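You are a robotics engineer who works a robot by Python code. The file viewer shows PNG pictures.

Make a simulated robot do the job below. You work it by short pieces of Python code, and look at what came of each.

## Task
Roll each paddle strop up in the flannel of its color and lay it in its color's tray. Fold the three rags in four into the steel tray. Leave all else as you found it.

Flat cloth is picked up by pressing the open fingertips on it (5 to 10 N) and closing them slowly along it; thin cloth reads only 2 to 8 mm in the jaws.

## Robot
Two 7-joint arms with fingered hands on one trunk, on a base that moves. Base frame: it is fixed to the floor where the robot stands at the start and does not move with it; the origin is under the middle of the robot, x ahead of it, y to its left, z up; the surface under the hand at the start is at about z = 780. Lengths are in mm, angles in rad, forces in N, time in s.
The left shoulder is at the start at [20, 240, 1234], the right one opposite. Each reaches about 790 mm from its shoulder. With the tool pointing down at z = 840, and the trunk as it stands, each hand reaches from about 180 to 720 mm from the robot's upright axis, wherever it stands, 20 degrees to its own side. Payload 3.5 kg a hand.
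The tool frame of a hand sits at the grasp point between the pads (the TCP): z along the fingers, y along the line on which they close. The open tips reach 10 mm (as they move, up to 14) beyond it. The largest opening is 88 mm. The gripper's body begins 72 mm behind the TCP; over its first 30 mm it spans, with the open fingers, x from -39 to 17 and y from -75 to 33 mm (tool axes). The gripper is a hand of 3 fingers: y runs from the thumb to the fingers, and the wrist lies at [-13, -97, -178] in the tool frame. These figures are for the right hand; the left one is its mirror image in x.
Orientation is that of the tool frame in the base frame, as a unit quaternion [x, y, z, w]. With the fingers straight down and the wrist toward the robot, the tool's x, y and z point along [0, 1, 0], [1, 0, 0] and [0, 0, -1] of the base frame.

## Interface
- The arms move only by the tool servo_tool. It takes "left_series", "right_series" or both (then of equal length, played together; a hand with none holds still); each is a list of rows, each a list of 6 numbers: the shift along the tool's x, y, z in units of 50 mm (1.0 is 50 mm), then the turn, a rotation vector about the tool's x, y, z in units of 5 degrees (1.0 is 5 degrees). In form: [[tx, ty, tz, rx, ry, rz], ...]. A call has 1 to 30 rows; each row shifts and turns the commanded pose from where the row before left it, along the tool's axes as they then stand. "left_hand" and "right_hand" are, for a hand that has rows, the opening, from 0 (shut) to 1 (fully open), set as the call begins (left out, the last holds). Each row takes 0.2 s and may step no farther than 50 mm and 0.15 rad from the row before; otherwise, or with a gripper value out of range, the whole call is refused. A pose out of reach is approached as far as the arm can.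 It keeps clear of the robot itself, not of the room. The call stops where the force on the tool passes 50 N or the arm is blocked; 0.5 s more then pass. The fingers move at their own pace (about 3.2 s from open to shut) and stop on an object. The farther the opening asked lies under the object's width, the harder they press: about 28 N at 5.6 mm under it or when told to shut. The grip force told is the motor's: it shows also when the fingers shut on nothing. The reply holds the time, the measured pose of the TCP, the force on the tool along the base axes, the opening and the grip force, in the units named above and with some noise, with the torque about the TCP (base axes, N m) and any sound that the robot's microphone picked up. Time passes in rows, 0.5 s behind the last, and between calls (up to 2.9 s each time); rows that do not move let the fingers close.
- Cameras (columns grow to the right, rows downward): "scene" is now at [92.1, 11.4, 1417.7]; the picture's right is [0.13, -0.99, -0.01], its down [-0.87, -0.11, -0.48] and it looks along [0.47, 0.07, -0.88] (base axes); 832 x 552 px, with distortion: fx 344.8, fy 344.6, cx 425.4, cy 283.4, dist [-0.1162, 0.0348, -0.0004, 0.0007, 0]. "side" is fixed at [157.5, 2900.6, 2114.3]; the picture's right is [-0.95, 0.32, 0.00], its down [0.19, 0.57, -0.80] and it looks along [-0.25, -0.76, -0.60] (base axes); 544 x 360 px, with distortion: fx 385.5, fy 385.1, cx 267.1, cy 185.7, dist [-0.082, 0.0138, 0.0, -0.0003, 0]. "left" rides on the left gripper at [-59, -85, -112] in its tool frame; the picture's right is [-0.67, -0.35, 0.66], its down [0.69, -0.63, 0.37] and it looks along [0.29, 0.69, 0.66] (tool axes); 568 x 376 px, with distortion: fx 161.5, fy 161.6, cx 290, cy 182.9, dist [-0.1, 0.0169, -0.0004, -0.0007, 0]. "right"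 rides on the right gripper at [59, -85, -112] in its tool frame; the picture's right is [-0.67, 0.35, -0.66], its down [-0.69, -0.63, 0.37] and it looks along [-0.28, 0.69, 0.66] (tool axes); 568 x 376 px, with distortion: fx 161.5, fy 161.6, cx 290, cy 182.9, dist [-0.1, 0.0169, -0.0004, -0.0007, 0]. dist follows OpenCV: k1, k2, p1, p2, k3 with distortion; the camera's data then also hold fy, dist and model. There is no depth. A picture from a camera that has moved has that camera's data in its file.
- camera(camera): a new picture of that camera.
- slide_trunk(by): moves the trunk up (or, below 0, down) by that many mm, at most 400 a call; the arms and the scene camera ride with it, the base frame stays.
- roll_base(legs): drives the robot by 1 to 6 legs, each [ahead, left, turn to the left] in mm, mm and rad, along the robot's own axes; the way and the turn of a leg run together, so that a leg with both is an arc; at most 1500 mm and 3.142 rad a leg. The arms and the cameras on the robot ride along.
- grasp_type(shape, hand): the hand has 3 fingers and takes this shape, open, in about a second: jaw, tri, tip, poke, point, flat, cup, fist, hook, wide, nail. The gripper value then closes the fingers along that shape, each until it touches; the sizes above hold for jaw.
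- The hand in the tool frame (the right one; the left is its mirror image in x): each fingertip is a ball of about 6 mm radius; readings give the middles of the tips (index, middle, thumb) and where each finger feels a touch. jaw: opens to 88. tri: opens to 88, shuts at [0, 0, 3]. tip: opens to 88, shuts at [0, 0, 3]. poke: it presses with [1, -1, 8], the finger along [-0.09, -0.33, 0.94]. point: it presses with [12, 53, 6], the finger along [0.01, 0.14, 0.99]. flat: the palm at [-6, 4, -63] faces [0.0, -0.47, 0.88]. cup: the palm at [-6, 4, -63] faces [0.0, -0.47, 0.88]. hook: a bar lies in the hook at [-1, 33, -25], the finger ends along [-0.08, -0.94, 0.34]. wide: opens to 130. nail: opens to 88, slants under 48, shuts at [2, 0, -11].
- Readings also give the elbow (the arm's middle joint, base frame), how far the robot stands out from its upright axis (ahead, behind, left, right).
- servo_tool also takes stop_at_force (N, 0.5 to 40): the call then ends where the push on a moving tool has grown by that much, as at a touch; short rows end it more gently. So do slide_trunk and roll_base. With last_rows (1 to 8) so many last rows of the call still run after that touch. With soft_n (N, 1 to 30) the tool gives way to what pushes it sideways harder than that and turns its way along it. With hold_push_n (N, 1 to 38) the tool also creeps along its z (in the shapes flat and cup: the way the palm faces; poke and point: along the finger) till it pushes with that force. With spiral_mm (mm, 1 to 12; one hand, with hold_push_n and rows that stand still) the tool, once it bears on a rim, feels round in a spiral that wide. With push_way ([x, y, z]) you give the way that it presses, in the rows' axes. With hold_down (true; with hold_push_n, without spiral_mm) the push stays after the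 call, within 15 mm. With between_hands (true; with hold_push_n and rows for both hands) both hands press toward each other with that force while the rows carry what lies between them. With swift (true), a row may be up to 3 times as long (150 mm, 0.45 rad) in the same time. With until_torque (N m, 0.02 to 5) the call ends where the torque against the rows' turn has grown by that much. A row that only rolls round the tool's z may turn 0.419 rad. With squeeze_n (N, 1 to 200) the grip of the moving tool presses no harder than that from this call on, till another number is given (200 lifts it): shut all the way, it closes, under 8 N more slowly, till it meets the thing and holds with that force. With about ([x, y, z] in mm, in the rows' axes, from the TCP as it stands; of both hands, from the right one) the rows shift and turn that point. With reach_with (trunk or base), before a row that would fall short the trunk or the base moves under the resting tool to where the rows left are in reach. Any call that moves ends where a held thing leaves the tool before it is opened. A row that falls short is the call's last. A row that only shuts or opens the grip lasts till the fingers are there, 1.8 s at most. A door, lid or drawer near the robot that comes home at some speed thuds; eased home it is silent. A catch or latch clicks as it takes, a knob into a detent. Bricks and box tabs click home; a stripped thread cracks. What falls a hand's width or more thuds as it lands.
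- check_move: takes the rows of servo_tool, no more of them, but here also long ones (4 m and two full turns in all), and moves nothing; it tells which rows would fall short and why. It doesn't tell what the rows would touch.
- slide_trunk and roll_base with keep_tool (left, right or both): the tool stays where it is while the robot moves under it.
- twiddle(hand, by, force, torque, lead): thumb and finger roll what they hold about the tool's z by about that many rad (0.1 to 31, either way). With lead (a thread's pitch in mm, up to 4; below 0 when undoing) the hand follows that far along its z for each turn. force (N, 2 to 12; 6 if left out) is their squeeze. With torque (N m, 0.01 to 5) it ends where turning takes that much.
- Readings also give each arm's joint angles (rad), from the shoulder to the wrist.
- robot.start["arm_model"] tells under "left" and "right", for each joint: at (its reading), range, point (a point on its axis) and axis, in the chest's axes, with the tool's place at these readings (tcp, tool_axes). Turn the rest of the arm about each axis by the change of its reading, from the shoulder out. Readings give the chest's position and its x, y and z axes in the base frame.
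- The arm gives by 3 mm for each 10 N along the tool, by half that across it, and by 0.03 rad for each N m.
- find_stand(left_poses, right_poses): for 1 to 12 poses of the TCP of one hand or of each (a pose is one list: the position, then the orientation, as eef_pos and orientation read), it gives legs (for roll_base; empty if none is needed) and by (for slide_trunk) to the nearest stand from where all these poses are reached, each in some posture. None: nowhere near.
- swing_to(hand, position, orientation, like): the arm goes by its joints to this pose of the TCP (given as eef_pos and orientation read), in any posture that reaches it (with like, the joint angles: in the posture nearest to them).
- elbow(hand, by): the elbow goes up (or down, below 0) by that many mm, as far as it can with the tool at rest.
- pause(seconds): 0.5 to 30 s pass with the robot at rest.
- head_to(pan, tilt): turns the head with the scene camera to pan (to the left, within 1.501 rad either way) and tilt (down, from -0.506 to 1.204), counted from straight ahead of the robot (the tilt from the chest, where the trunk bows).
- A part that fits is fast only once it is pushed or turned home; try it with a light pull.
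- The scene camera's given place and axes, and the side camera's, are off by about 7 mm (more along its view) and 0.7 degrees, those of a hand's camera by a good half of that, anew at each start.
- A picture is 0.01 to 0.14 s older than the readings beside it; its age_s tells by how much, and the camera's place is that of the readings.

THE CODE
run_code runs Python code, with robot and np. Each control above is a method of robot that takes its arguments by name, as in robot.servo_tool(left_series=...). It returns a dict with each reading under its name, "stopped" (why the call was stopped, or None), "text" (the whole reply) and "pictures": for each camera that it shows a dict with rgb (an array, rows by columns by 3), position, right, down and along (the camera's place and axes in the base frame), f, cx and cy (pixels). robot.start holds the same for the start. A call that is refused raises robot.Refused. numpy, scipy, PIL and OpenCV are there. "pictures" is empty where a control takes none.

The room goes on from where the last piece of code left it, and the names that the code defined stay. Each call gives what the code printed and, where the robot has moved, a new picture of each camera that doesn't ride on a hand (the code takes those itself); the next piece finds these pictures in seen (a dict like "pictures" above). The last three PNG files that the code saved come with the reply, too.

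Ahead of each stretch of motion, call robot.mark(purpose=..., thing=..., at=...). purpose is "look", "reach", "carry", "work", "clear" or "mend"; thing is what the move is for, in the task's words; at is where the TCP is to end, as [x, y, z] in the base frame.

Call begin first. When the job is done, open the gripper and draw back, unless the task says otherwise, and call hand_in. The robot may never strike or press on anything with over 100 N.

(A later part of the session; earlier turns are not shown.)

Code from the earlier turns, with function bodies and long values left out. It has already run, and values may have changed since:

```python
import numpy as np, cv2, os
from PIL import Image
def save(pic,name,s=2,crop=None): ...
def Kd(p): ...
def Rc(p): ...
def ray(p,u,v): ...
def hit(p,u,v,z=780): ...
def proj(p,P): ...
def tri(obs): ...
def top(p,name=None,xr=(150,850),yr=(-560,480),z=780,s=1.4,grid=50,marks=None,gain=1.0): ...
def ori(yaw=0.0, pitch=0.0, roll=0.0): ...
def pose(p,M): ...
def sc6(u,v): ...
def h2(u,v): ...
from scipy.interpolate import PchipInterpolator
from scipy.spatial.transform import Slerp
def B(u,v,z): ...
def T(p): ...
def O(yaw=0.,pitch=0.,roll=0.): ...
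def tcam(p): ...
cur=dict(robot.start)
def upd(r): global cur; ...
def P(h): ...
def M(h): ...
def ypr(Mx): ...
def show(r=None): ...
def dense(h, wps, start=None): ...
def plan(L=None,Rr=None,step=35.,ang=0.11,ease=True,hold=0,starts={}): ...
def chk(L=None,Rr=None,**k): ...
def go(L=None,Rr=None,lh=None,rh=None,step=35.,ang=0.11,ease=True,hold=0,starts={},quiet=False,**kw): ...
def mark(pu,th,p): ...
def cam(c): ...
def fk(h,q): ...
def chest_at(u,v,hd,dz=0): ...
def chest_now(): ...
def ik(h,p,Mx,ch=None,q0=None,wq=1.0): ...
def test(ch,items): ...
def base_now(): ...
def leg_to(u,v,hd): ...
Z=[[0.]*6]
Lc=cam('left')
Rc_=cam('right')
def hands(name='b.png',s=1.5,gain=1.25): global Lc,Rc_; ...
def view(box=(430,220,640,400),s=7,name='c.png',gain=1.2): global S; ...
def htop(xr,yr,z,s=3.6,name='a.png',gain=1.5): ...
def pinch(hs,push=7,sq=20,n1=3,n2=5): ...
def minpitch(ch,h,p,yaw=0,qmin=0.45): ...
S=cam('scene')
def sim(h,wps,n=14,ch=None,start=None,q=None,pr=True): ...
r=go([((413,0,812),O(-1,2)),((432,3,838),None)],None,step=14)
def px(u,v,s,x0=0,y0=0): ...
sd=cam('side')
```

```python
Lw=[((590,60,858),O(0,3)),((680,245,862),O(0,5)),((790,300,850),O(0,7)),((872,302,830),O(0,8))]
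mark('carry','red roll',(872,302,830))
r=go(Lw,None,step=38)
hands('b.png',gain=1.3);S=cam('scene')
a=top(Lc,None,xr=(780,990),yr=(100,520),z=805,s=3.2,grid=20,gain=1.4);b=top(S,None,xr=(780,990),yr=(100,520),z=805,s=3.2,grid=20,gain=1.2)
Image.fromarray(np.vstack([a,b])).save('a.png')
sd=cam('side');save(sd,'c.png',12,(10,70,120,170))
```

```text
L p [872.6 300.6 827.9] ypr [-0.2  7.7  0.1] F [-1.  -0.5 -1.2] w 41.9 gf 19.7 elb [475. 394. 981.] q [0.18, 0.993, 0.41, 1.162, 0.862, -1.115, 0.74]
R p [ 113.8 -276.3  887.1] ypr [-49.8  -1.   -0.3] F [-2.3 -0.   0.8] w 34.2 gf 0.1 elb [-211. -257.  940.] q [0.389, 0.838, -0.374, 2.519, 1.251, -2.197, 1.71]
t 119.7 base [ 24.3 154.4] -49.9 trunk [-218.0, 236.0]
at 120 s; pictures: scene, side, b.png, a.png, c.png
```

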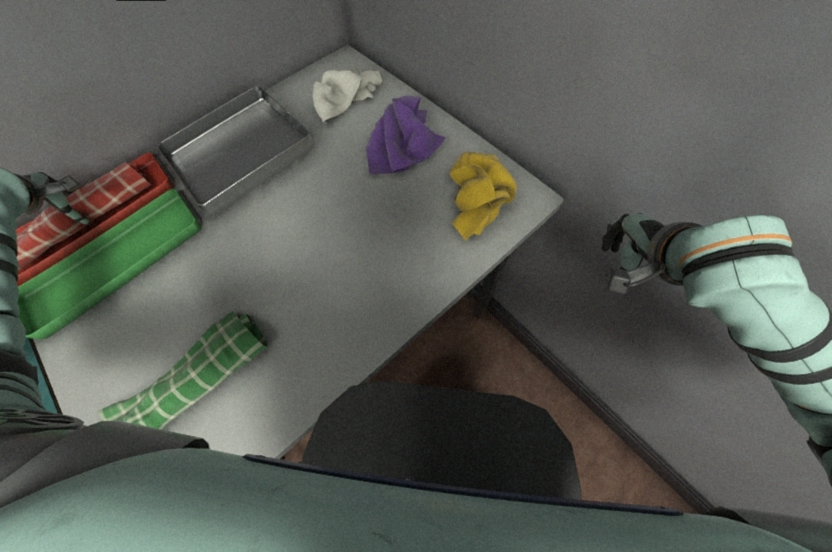

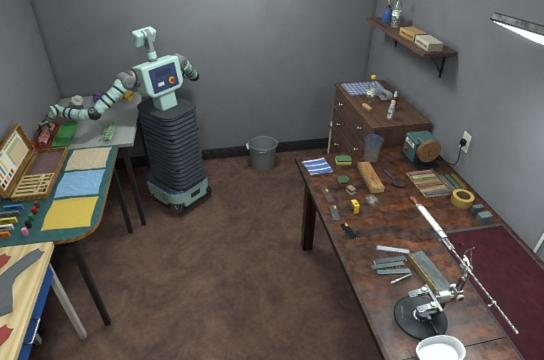

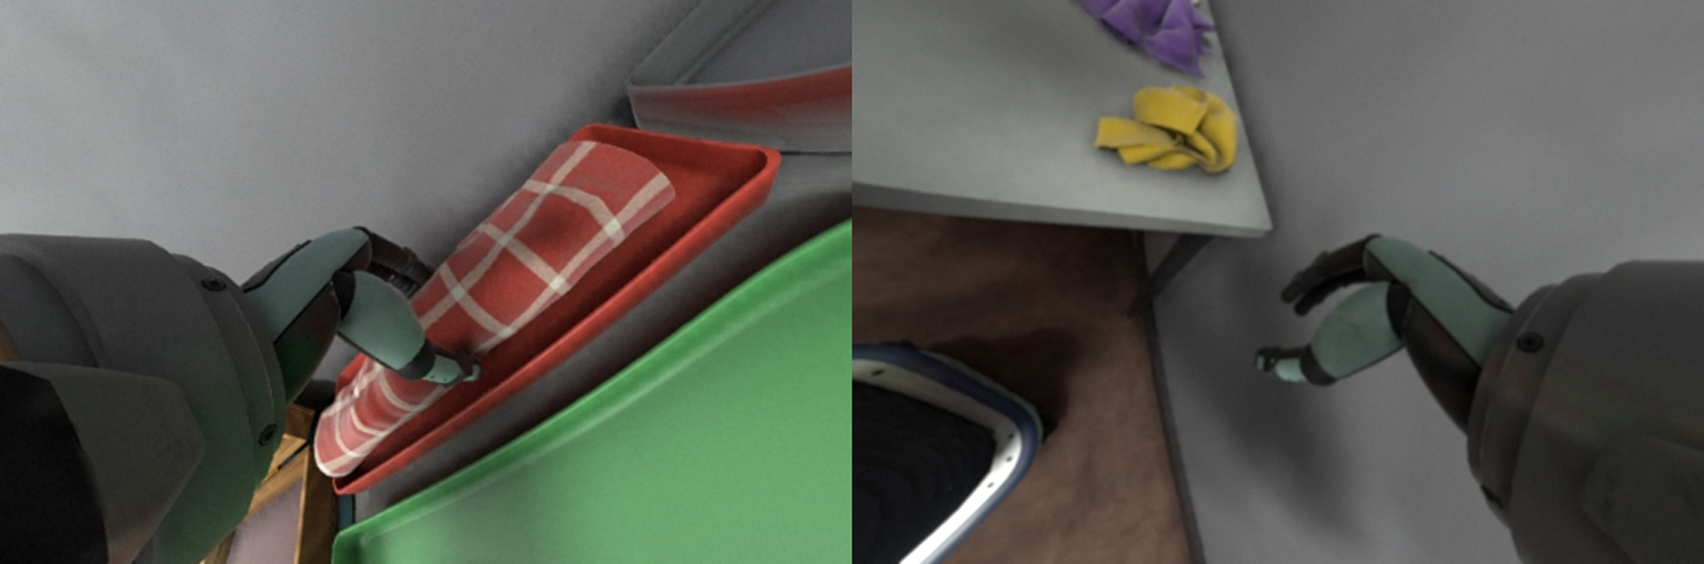

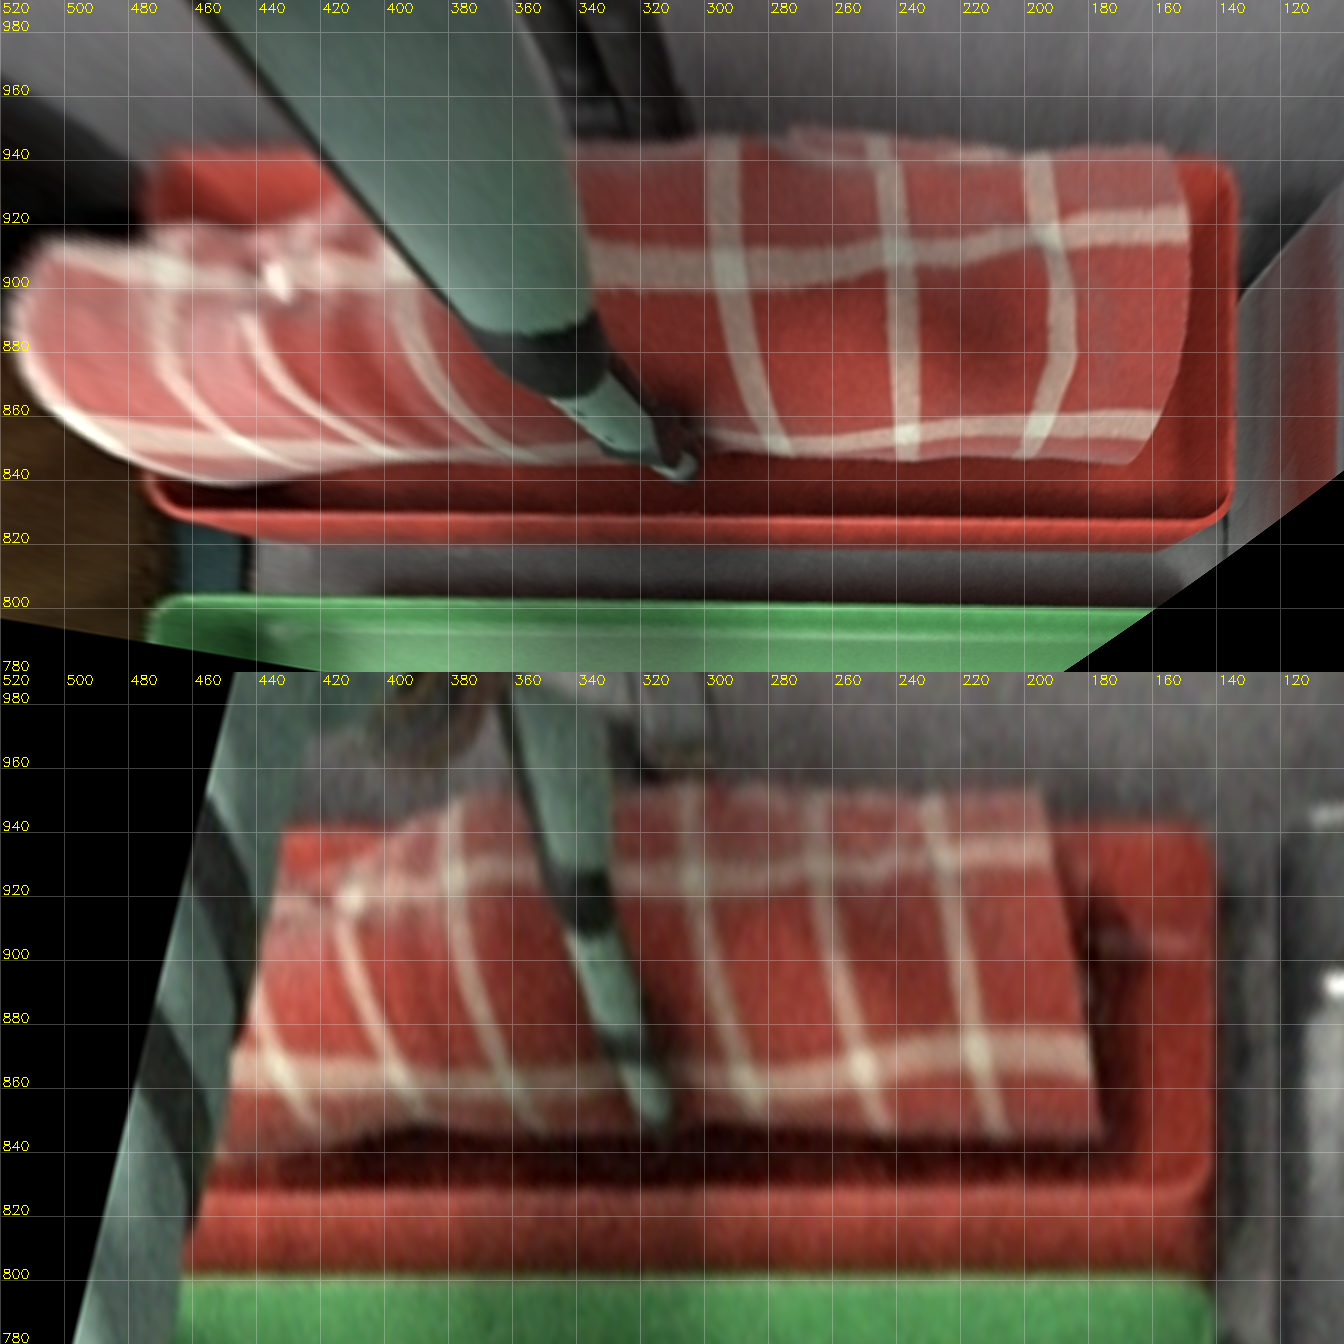

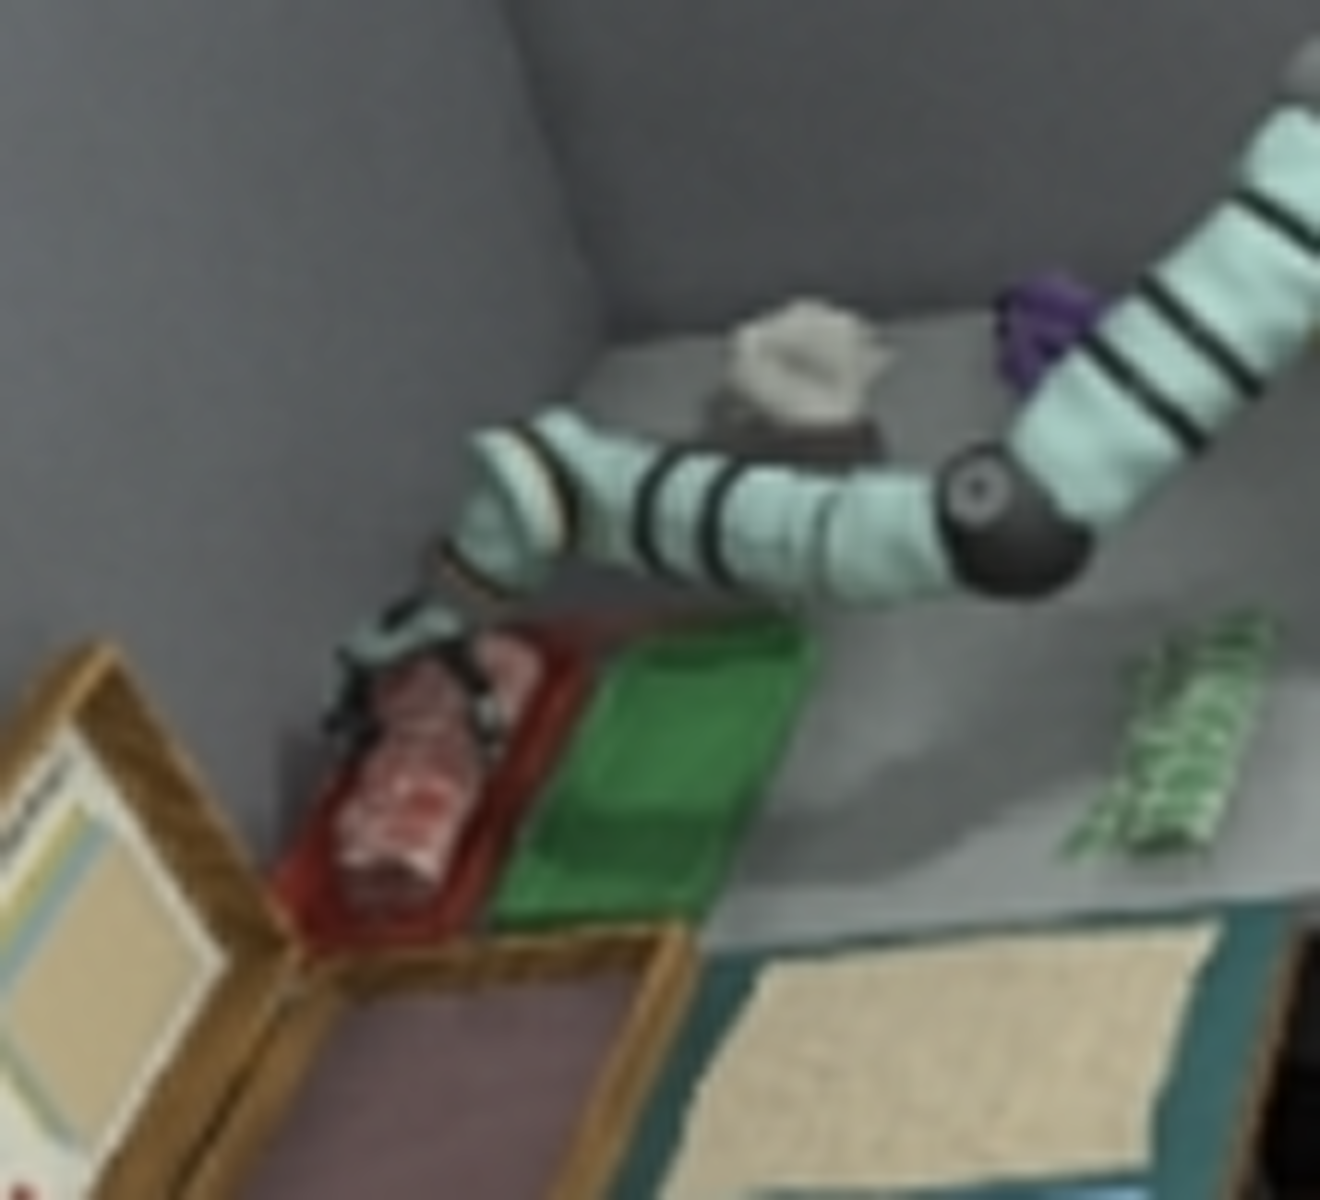

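```python
mark('carry','red roll',(896,297,798))
r=go([((880,298,816),O(0,7)),((884,297,805),O(0,6)),((896,297,799),O(0,5))],None,step=8)
print(cur['left_fingertips'])
mark('clear','red roll',(890,297,850))
r=upd(robot.servo_tool(left_series=Z,left_hand=0.66));show(r)
r=go([((894,297,830),O(0,6)),((872,296,868),O(0,8))],None,step=20)
hands('b.png',gain=1.3);S=cam('scene')
a=top(Lc,None,xr=(780,990),yr=(100,520),z=800,s=3.2,grid=20,gain=1.4);b=top(S,None,xr=(780,990),yr=(100,520),z=800,s=3.2,grid=20,gain=1.2)
Image.fromarray(np.vstack([a,b])).save('a.png')
```

```text
L p [895.4 296.4 799.9] ypr [0.1 5.3 0.1] F [-0.4  1.7  1.7] w 41.9 gf 20.3 elb [498. 358. 990.] q [0.356, 0.997, 0.326, 0.88, 0.857, -1.011, 0.593]
R p [ 113.7 -276.4  887. ] ypr [-49.8  -1.   -0.3] F [-2.1 -0.1  0.7] w 34.2 gf 0.1 elb [-211. -257.  940.] q [0.389, 0.838, -0.374, 2.519, 1.251, -2.197, 1.712]
t 121.5 base [ 24.3 154.4] -49.9 trunk [-218.0, 236.0]
[[-5.0, 23.3, 4.3], [10.2, 23.3, 2.8], [1.9, -33.8, 1.8]]
L p [894.5 296.6 801.6] ypr [ 0.1  5.3 -0.2] F [-2.5  1.   4.3] w 57.6 gf 0.2 elb [498. 359. 990.] q [0.354, 0.997, 0.33, 0.881, 0.86, -1.011, 0.595]
R p [ 113.  -276.5  887. ] ypr [-49.8  -1.   -0.3] F [-2.2  0.   0.7] w 34.2 gf 0.0 elb [-211. -257.  940.] q [0.389, 0.838, -0.374, 2.519, 1.251, -2.197, 1.71]
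t 122.6 base [ 24.3 154.4] -49.9 trunk [-218.0, 236.0]
L p [872.8 296.  866.6] ypr [-0.   7.8  0. ] F [ 0.1  0.9 -0.8] w 57.3 gf 0.0 elb [481. 398. 993.] q [0.185, 1.035, 0.442, 1.229, 0.915, -1.232, 0.791]
R p [ 113.5 -276.2  887.1] ypr [-49.8  -1.   -0.3] F [-2.  -1.1  0.9] w 34.2 gf 0.1 elb [-211. -257.  940.] q [0.389, 0.838, -0.374, 2.519, 1.253, -2.197, 1.71]
t 124.0 base [ 24.3 154.3] -49.9 trunk [-218.0, 236.0]
at 124 s; pictures: scene, side, b.png, a.png
```

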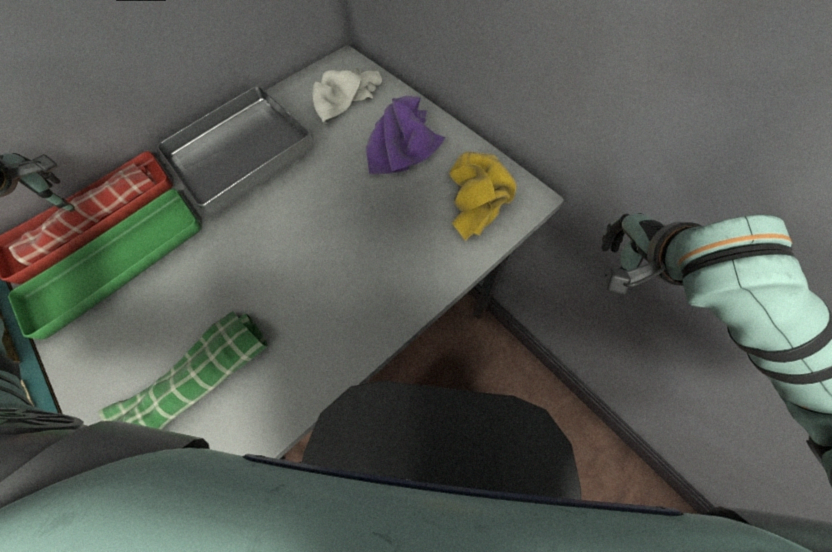

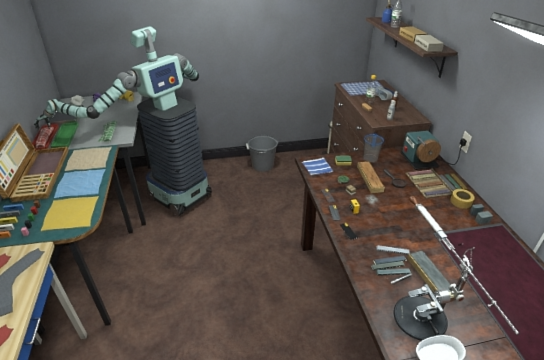

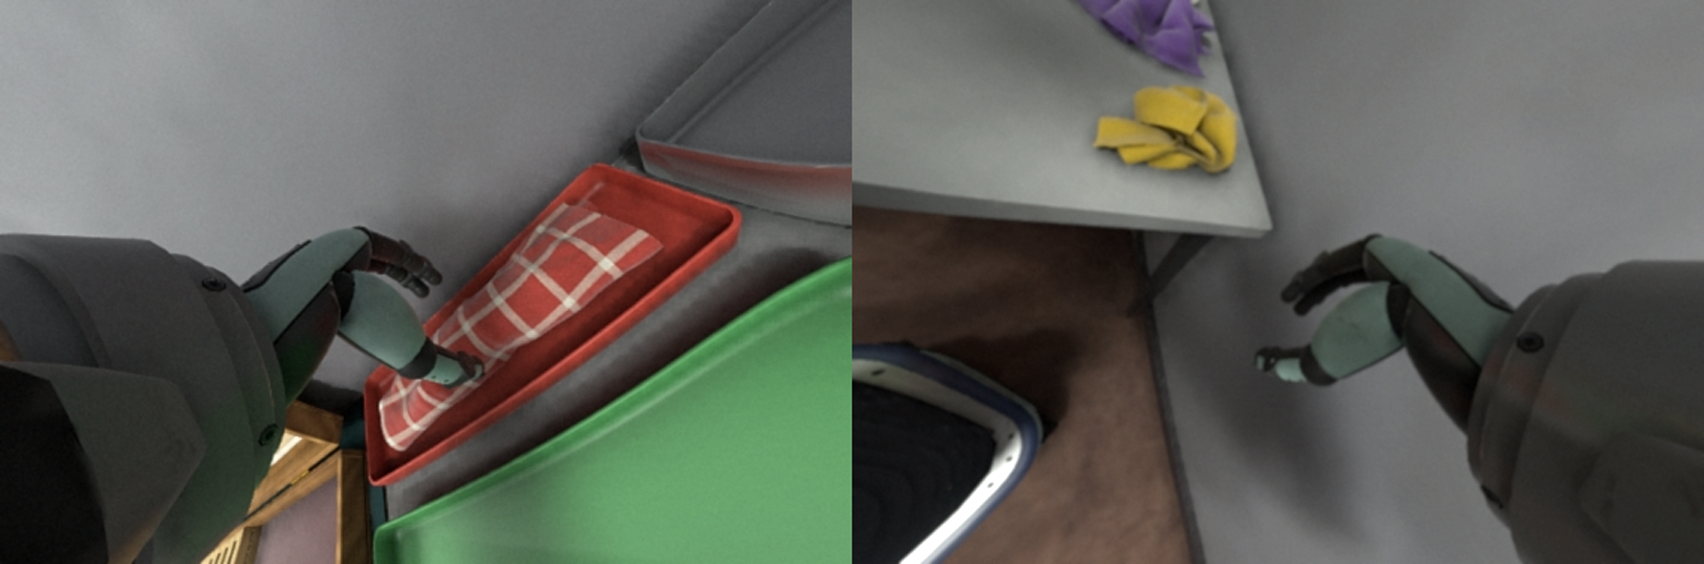

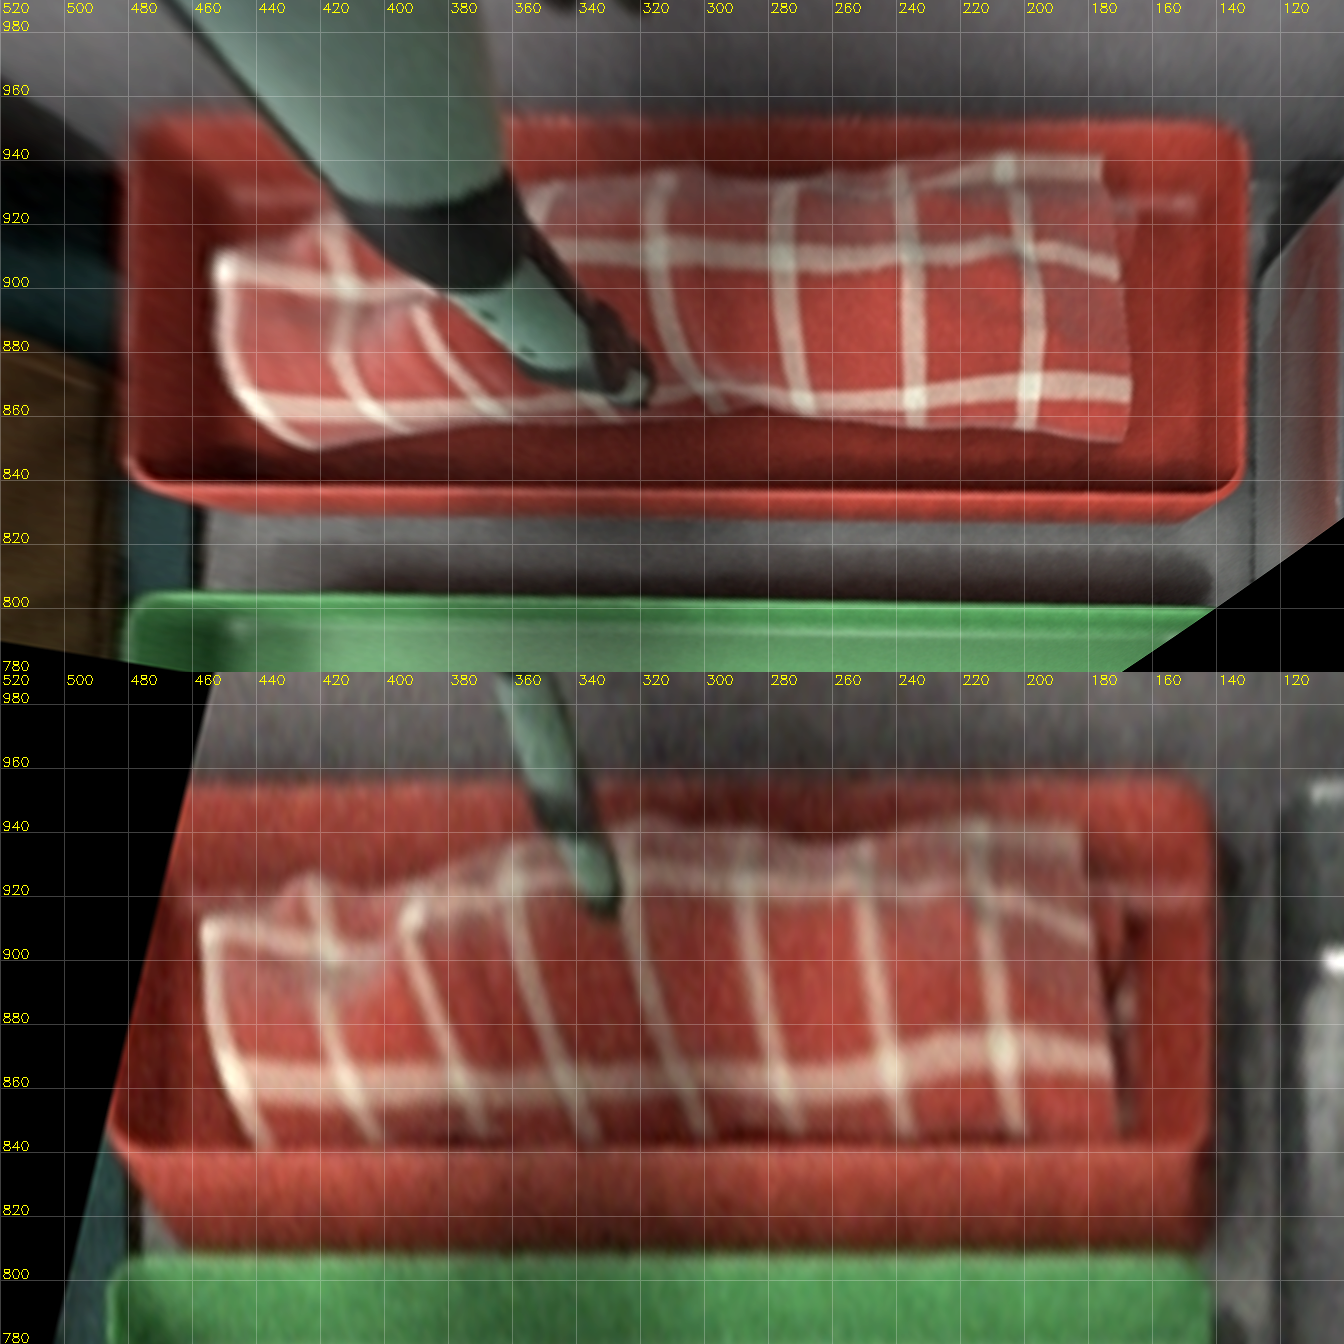

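```python
mark('reach','green roll',(620,300,865))
r=go([((760,300,875),O(0,5)),((620,300,865),O(0,2))],None,lh=0.85,step=42)
r=upd(robot.roll_base(legs=[leg_to(48,155,0)],keep_tool='left'));show(r)
hands('b.png',gain=1.3);S=cam('scene')
top(S,'a.png',xr=(340,830),yr=(100,520),z=798,s=2.6,grid=20,gain=1.2)
print(chk([((470,299,850),O(-1,2)),((431,299,825),None),((431,299,793),None),((440,299,840),None),((735,300,830),O(0,10)),((755,300,798),O(0,10))]))
```

```text
L p [619.6 300.6 864.4] ypr [ 0.1  2.3 -0. ] F [ 0.  -0.1  0. ] w 73.0 gf 0.1 elb [315. 505. 960.] q [-0.476, 0.716, 0.668, 2.299, 1.042, -1.717, 1.326]
R p [ 113.4 -276.4  887. ] ypr [-49.8  -1.   -0.3] F [-2.  -1.7  0.7] w 34.2 gf 0.1 elb [-211. -257.  940.] q [0.391, 0.838, -0.374, 2.515, 1.251, -2.196, 1.709]
t 126.7 base [ 24.3 154.4] -49.9 trunk [-218.0, 236.0]
L p [622.6 292.1 864.6] ypr [-0.7  2.1 -0.2] F [-0.3  0.8  0.9] w 73.0 gf 0.2 elb [322. 487. 930.] q [0.757, 0.482, -0.45, 1.792, 0.885, -1.855, 1.295]
R p [432.5 -65.2 886.9] ypr [-0.7 -1.  -0.2] F [-0.3 -0.3 -0.8] w 34.2 gf 0.0 elb [ 206. -296.  939.] q [0.389, 0.84, -0.374, 2.522, 1.255, -2.201, 1.716]
t 134.3 base [ 53.3 152.2] -1.0 trunk [-218.0, 236.0]
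every row is in reach
left fingertips at the last pose, as now bent (base frame): [[830.0, 188.0, 802.0], [831.0, 202.0, 802.0], [745.0, 204.0, 788.0]]
at 134 s; pictures: scene, side, b.png, a.png
```

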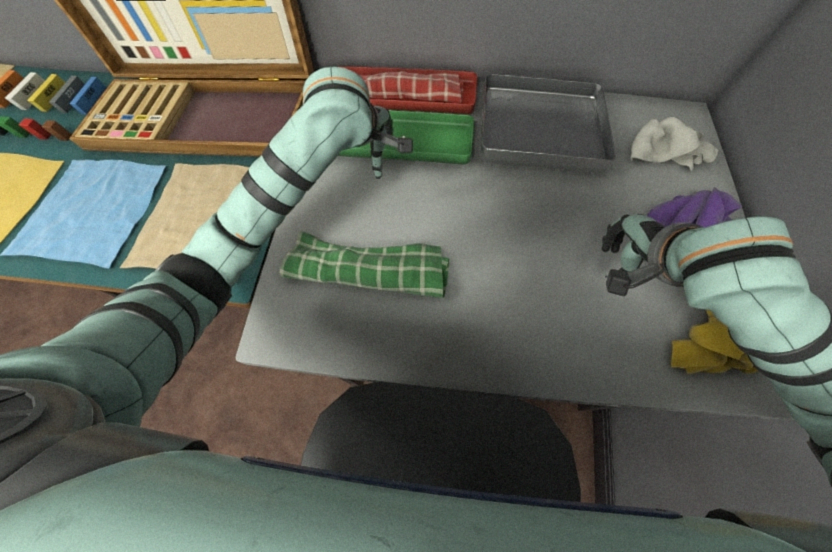

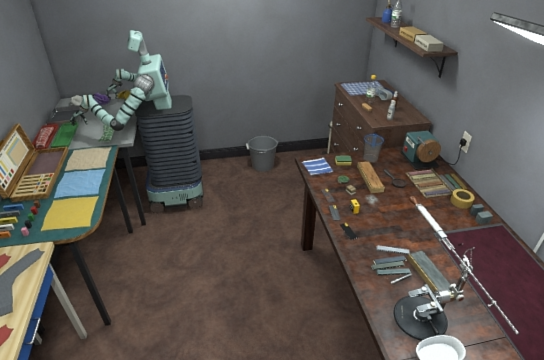

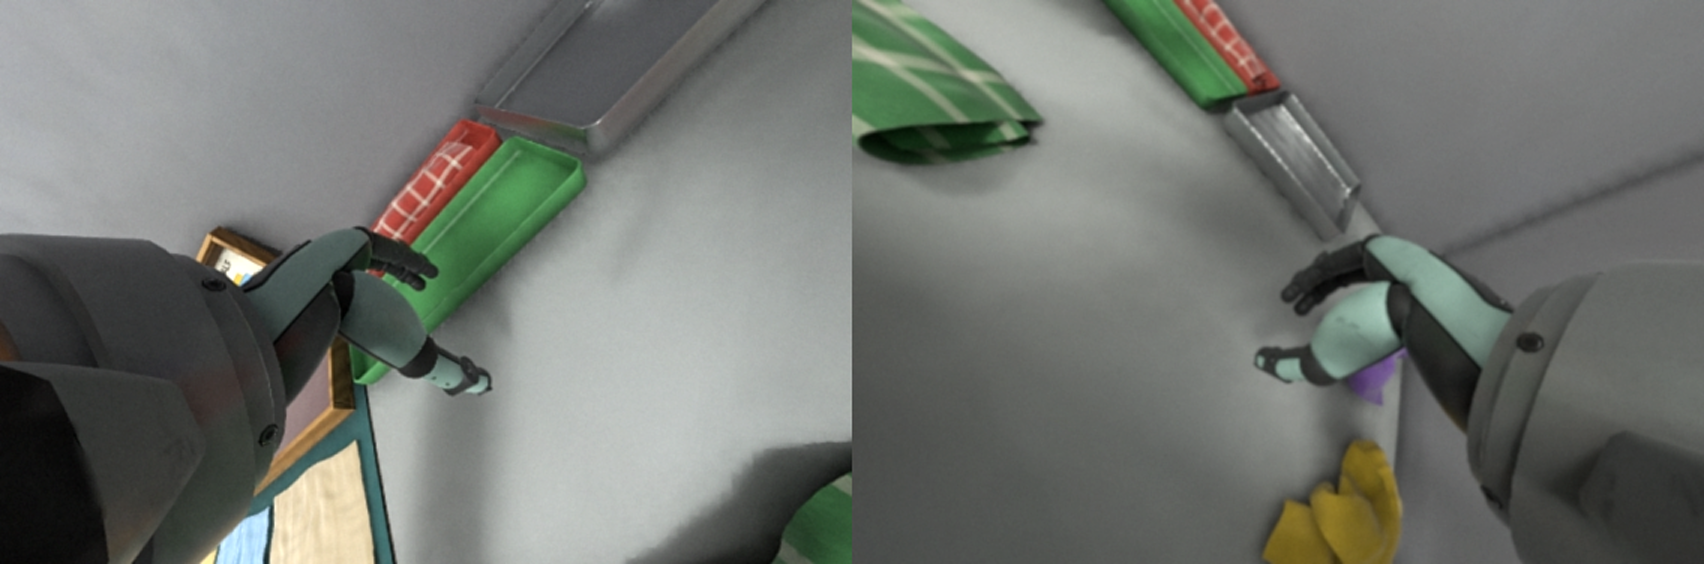

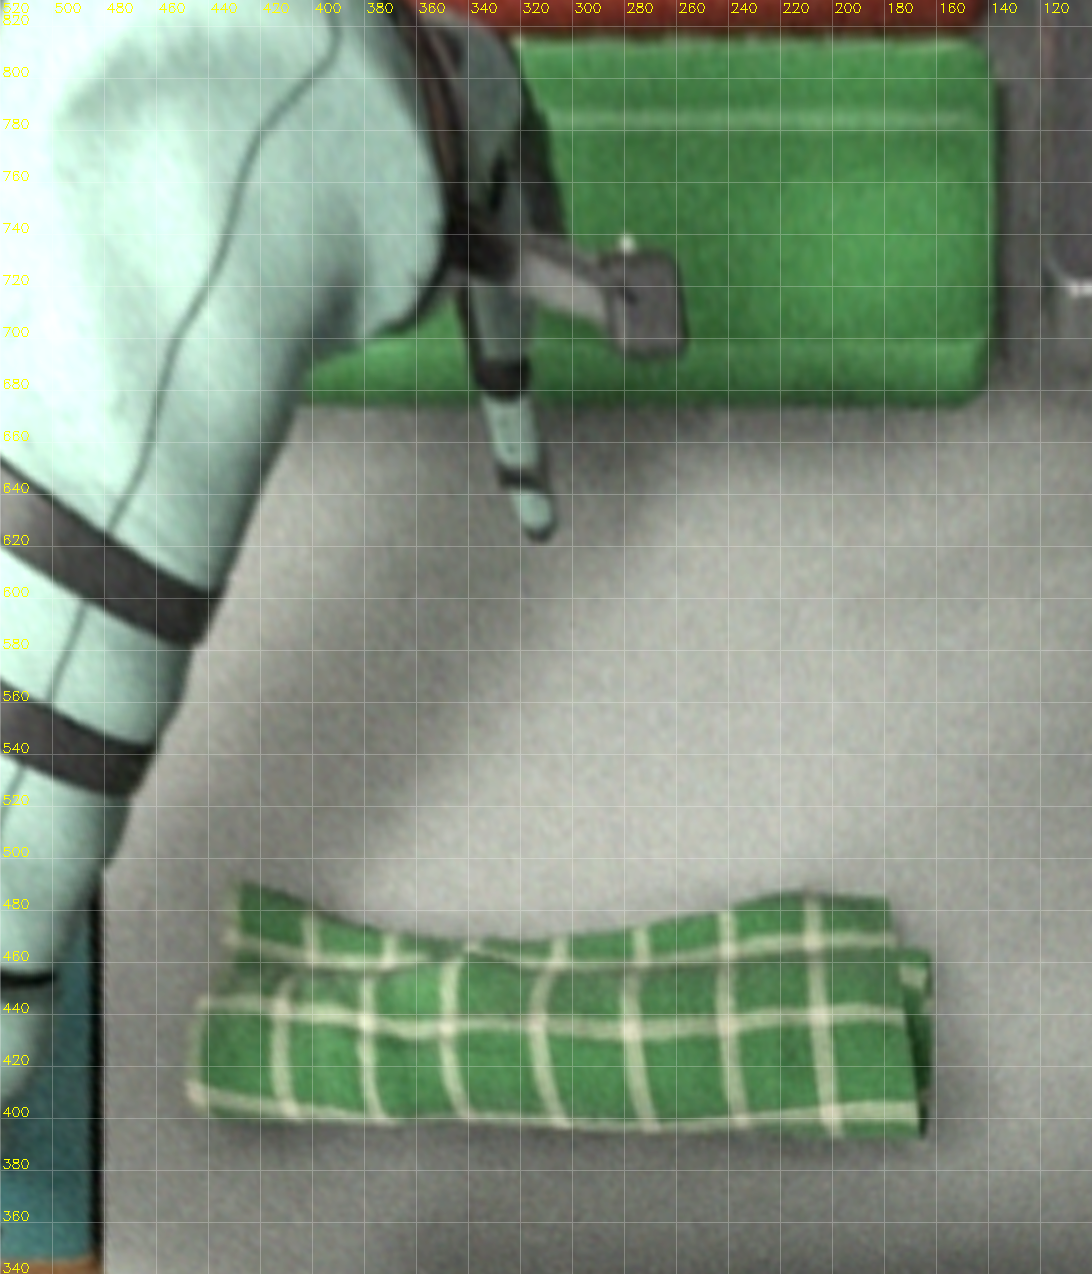

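```python
mark('reach','green roll',(430,299,793))
r=go([((480,298,852),O(-1,2)),((431,299,828),None),((430,299,793.5),None)],None,step=30)
r=upd(robot.servo_tool(left_series=Z,left_hand=0.,squeeze_n=20));show(r);print(cur['left_fingertips'],cur.get('left_touch'))
mark('carry','green roll',(730,299,830))
r=go([((434,299,815),O(-1,2)),((480,299,848),None),((640,299,850),O(0,6)),((730,299,829),O(0,9))],None,step=32)
hands('b.png',gain=1.3);S=cam('scene')
a=top(Lc,None,xr=(640,850),yr=(100,520),z=805,s=3.2,grid=20,gain=1.4);b=top(S,None,xr=(640,850),yr=(100,520),z=805,s=3.2,grid=20,gain=1.2)
Image.fromarray(np.vstack([a,b])).save('a.png')
```

```text
L p [430.  300.2 793.1] ypr [-1.2  1.8 -0. ] F [ 0.5 -0.4  0.6] w 73.0 gf 0.1 elb [176. 543. 880.] q [0.248, 0.6, -0.651, 2.356, 0.627, -1.915, 1.525]
R p [432.8 -65.1 886.8] ypr [-0.7 -1.  -0.2] F [-1.4 -2.1 -0.5] w 34.2 gf 0.1 elb [ 206. -296.  939.] q [0.391, 0.838, -0.374, 2.519, 1.257, -2.201, 1.714]
t 137.2 base [ 53.2 152.2] -1.0 trunk [-218.0, 236.0]
L p [429.7 300.2 793.4] ypr [-1.2  1.6 -0.2] F [ 0.6 -0.3  1.3] w 43.5 gf 20.0 elb [176. 543. 880.] q [0.248, 0.6, -0.649, 2.356, 0.63, -1.918, 1.525]
R p [432.6 -65.1 886.8] ypr [-0.7 -1.  -0.2] F [-1.5 -2.1 -0.5] w 34.2 gf 0.0 elb [ 206. -296.  939.] q [0.391, 0.838, -0.374, 2.519, 1.255, -2.199, 1.714]
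t 140.0 base [ 53.2 152.2] -1.0 trunk [-218.0, 236.0]
[[-5.1, 21.0, 2.9], [10.1, 20.8, 4.5], [0.3, -36.4, 2.4]] [None, None, [0.1, -31.7, 3.1]]
L p [730.2 299.7 830.8] ypr [0.4 9.2 0. ] F [-0.7 -0.7 -0.8] w 41.9 gf 19.8 elb [361. 464. 962.] q [0.932, 0.454, -0.55, 1.295, 0.632, -1.304, 1.079]
R p [432.7 -65.2 886.8] ypr [-0.7 -1.  -0.2] F [-1.5 -2.4 -0.3] w 34.2 gf 0.1 elb [ 205. -297.  940.] q [0.389, 0.84, -0.374, 2.524, 1.255, -2.201, 1.716]
t 143.1 base [ 53.2 152.2] -1.0 trunk [-218.0, 236.0]
at 143 s; pictures: scene, side, b.png, a.png
```

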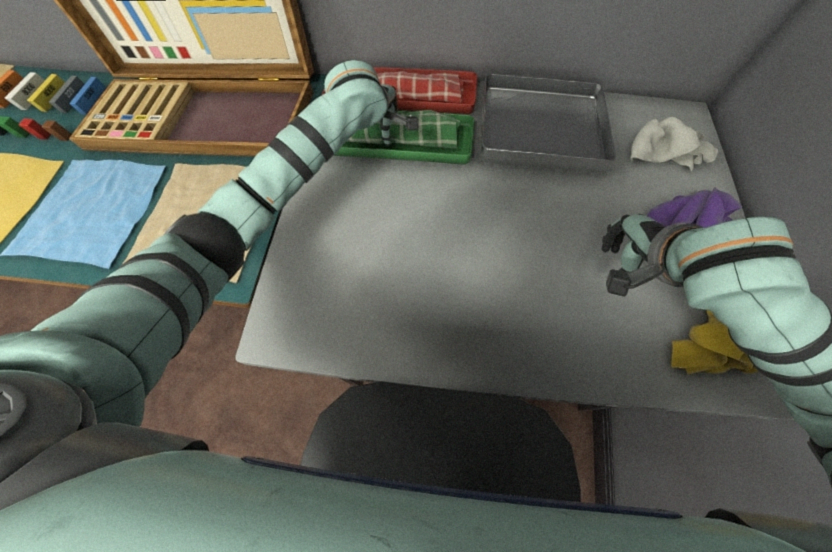

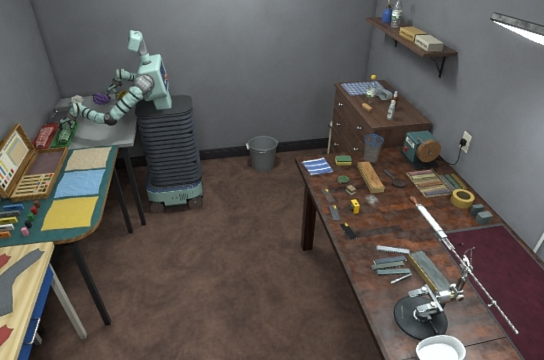

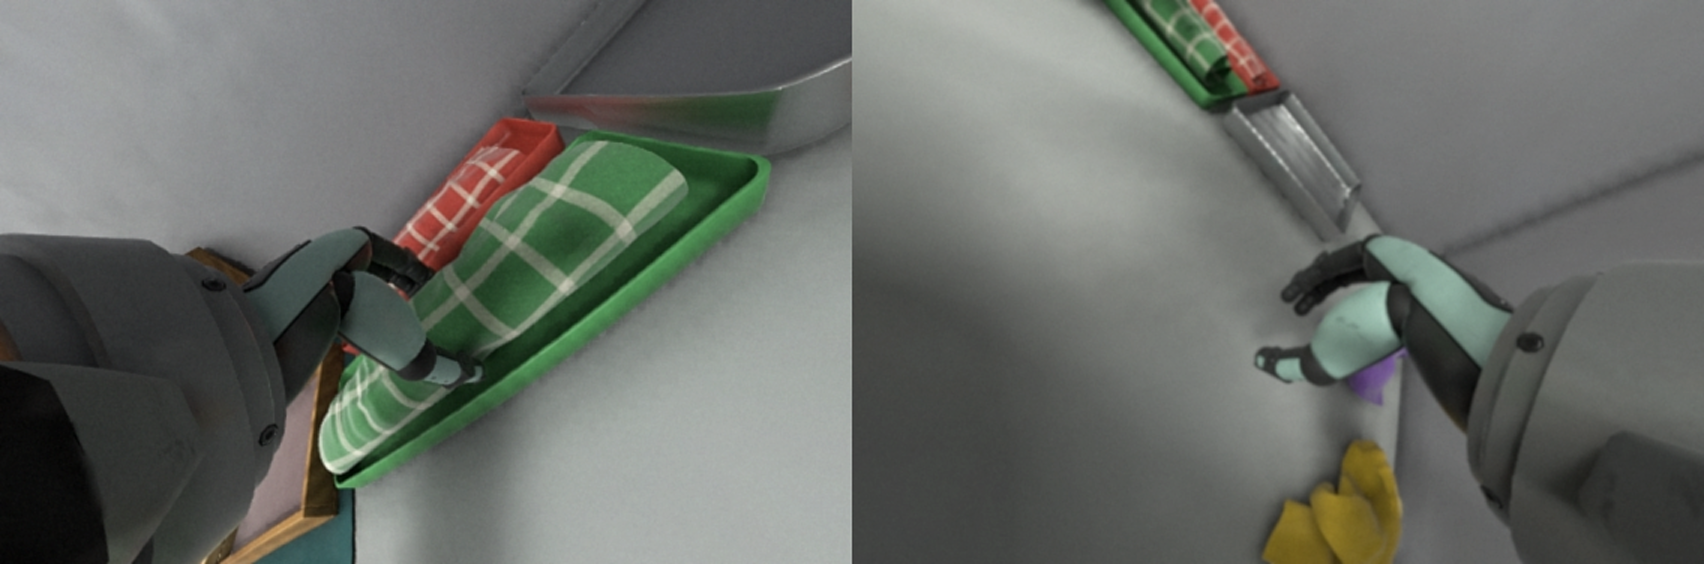

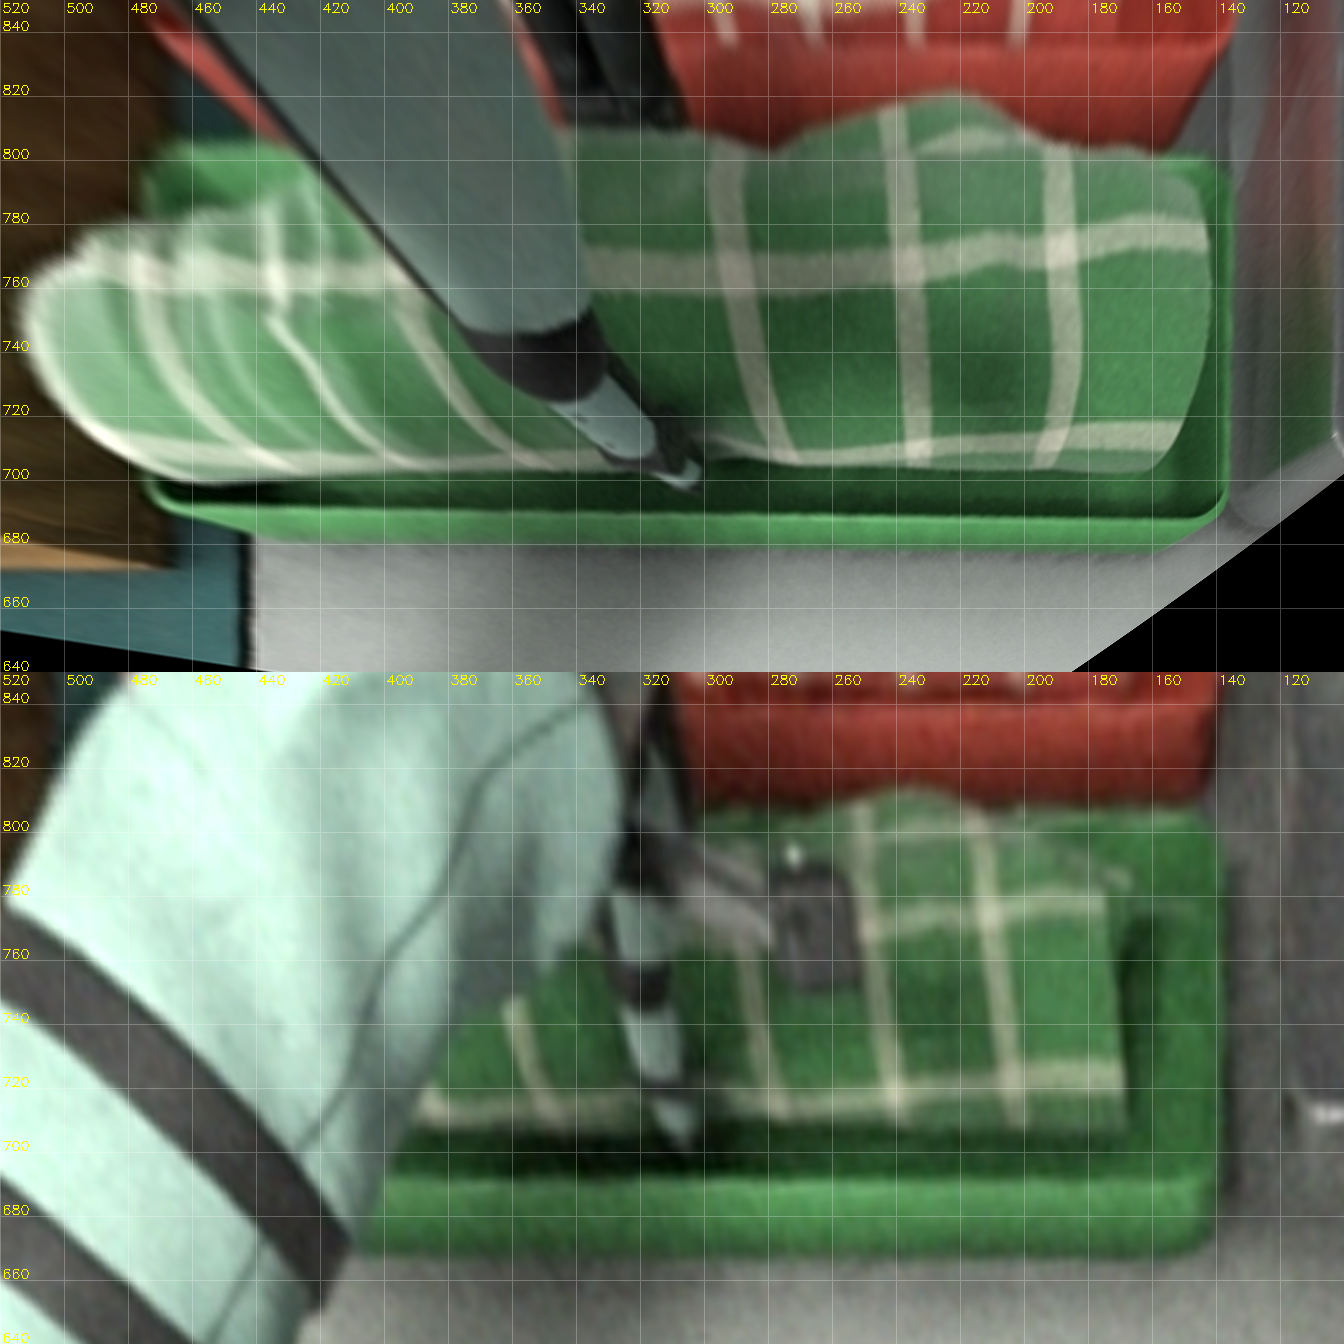

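```python
mark('carry','green roll',(752,300,800))
r=go([((740,300,816),O(0,8)),((742,300,805),O(0,6)),((752,300,799.5),O(0,5))],None,step=8)
mark('clear','green roll',(730,300,868))
r=upd(robot.servo_tool(left_series=Z,left_hand=0.63));show(r)
r=go([((750,300,830),O(0,6)),((725,300,868),O(0,8))],None,step=20)
hands('b.png',gain=1.3);S=cam('scene')
a=top(Lc,None,xr=(660,980),yr=(100,520),z=800,s=3.2,grid=20,gain=1.4)
Image.fromarray(a).save('a.png')
save(np.clip(Rc_['rgb']*1.5,0,255).astype(np.uint8),'c.png',10,(160,0,310,90))
```

```text
L p [752.3 299.8 799.7] ypr [-0.1  5.2  0.2] F [-1.5 -0.7  0.7] w 41.9 gf 20.2 elb [378. 439. 977.] q [1.021, 0.394, -0.574, 1.019, 0.665, -1.166, 0.955]
R p [432.9 -65.3 886.7] ypr [-0.7 -1.  -0.2] F [-1.5 -2.3 -0.4] w 34.2 gf 0.0 elb [ 205. -297.  940.] q [0.389, 0.84, -0.374, 2.524, 1.255, -2.201, 1.716]
t 145.5 base [ 53.2 152.2] -1.0 trunk [-218.0, 236.0]
L p [751.6 300.  800.2] ypr [-0.1  5.4  0.2] F [-2.1 -0.9  1.8] w 55.0 gf 0.0 elb [378. 439. 977.] q [1.019, 0.396, -0.574, 1.023, 0.665, -1.166, 0.956]
R p [432.7 -65.5 886.8] ypr [-0.7 -1.  -0.2] F [-1.6 -2.4 -0.3] w 34.2 gf 0.0 elb [ 205. -296.  939.] q [0.389, 0.84, -0.374, 2.522, 1.255, -2.201, 1.716]
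t 146.8 base [ 53.2 152.2] -1.0 trunk [-218.0, 236.0]
L p [725.3 300.5 867.3] ypr [-0.   7.6  0.1] F [ 0.7 -0.6 -0.3] w 55.0 gf 0.0 elb [368. 470. 976.] q [0.969, 0.483, -0.522, 1.365, 0.75, -1.447, 1.096]
R p [432.9 -65.3 886.7] ypr [-0.7 -1.  -0.2] F [-1.5 -2.6 -0.4] w 34.2 gf 0.0 elb [ 205. -296.  940.] q [0.387, 0.84, -0.374, 2.522, 1.253, -2.199, 1.714]
t 148.2 base [ 53.2 152.2] -1.0 trunk [-218.0, 236.0]
at 148 s; pictures: scene, side, b.png, a.png, c.png
```

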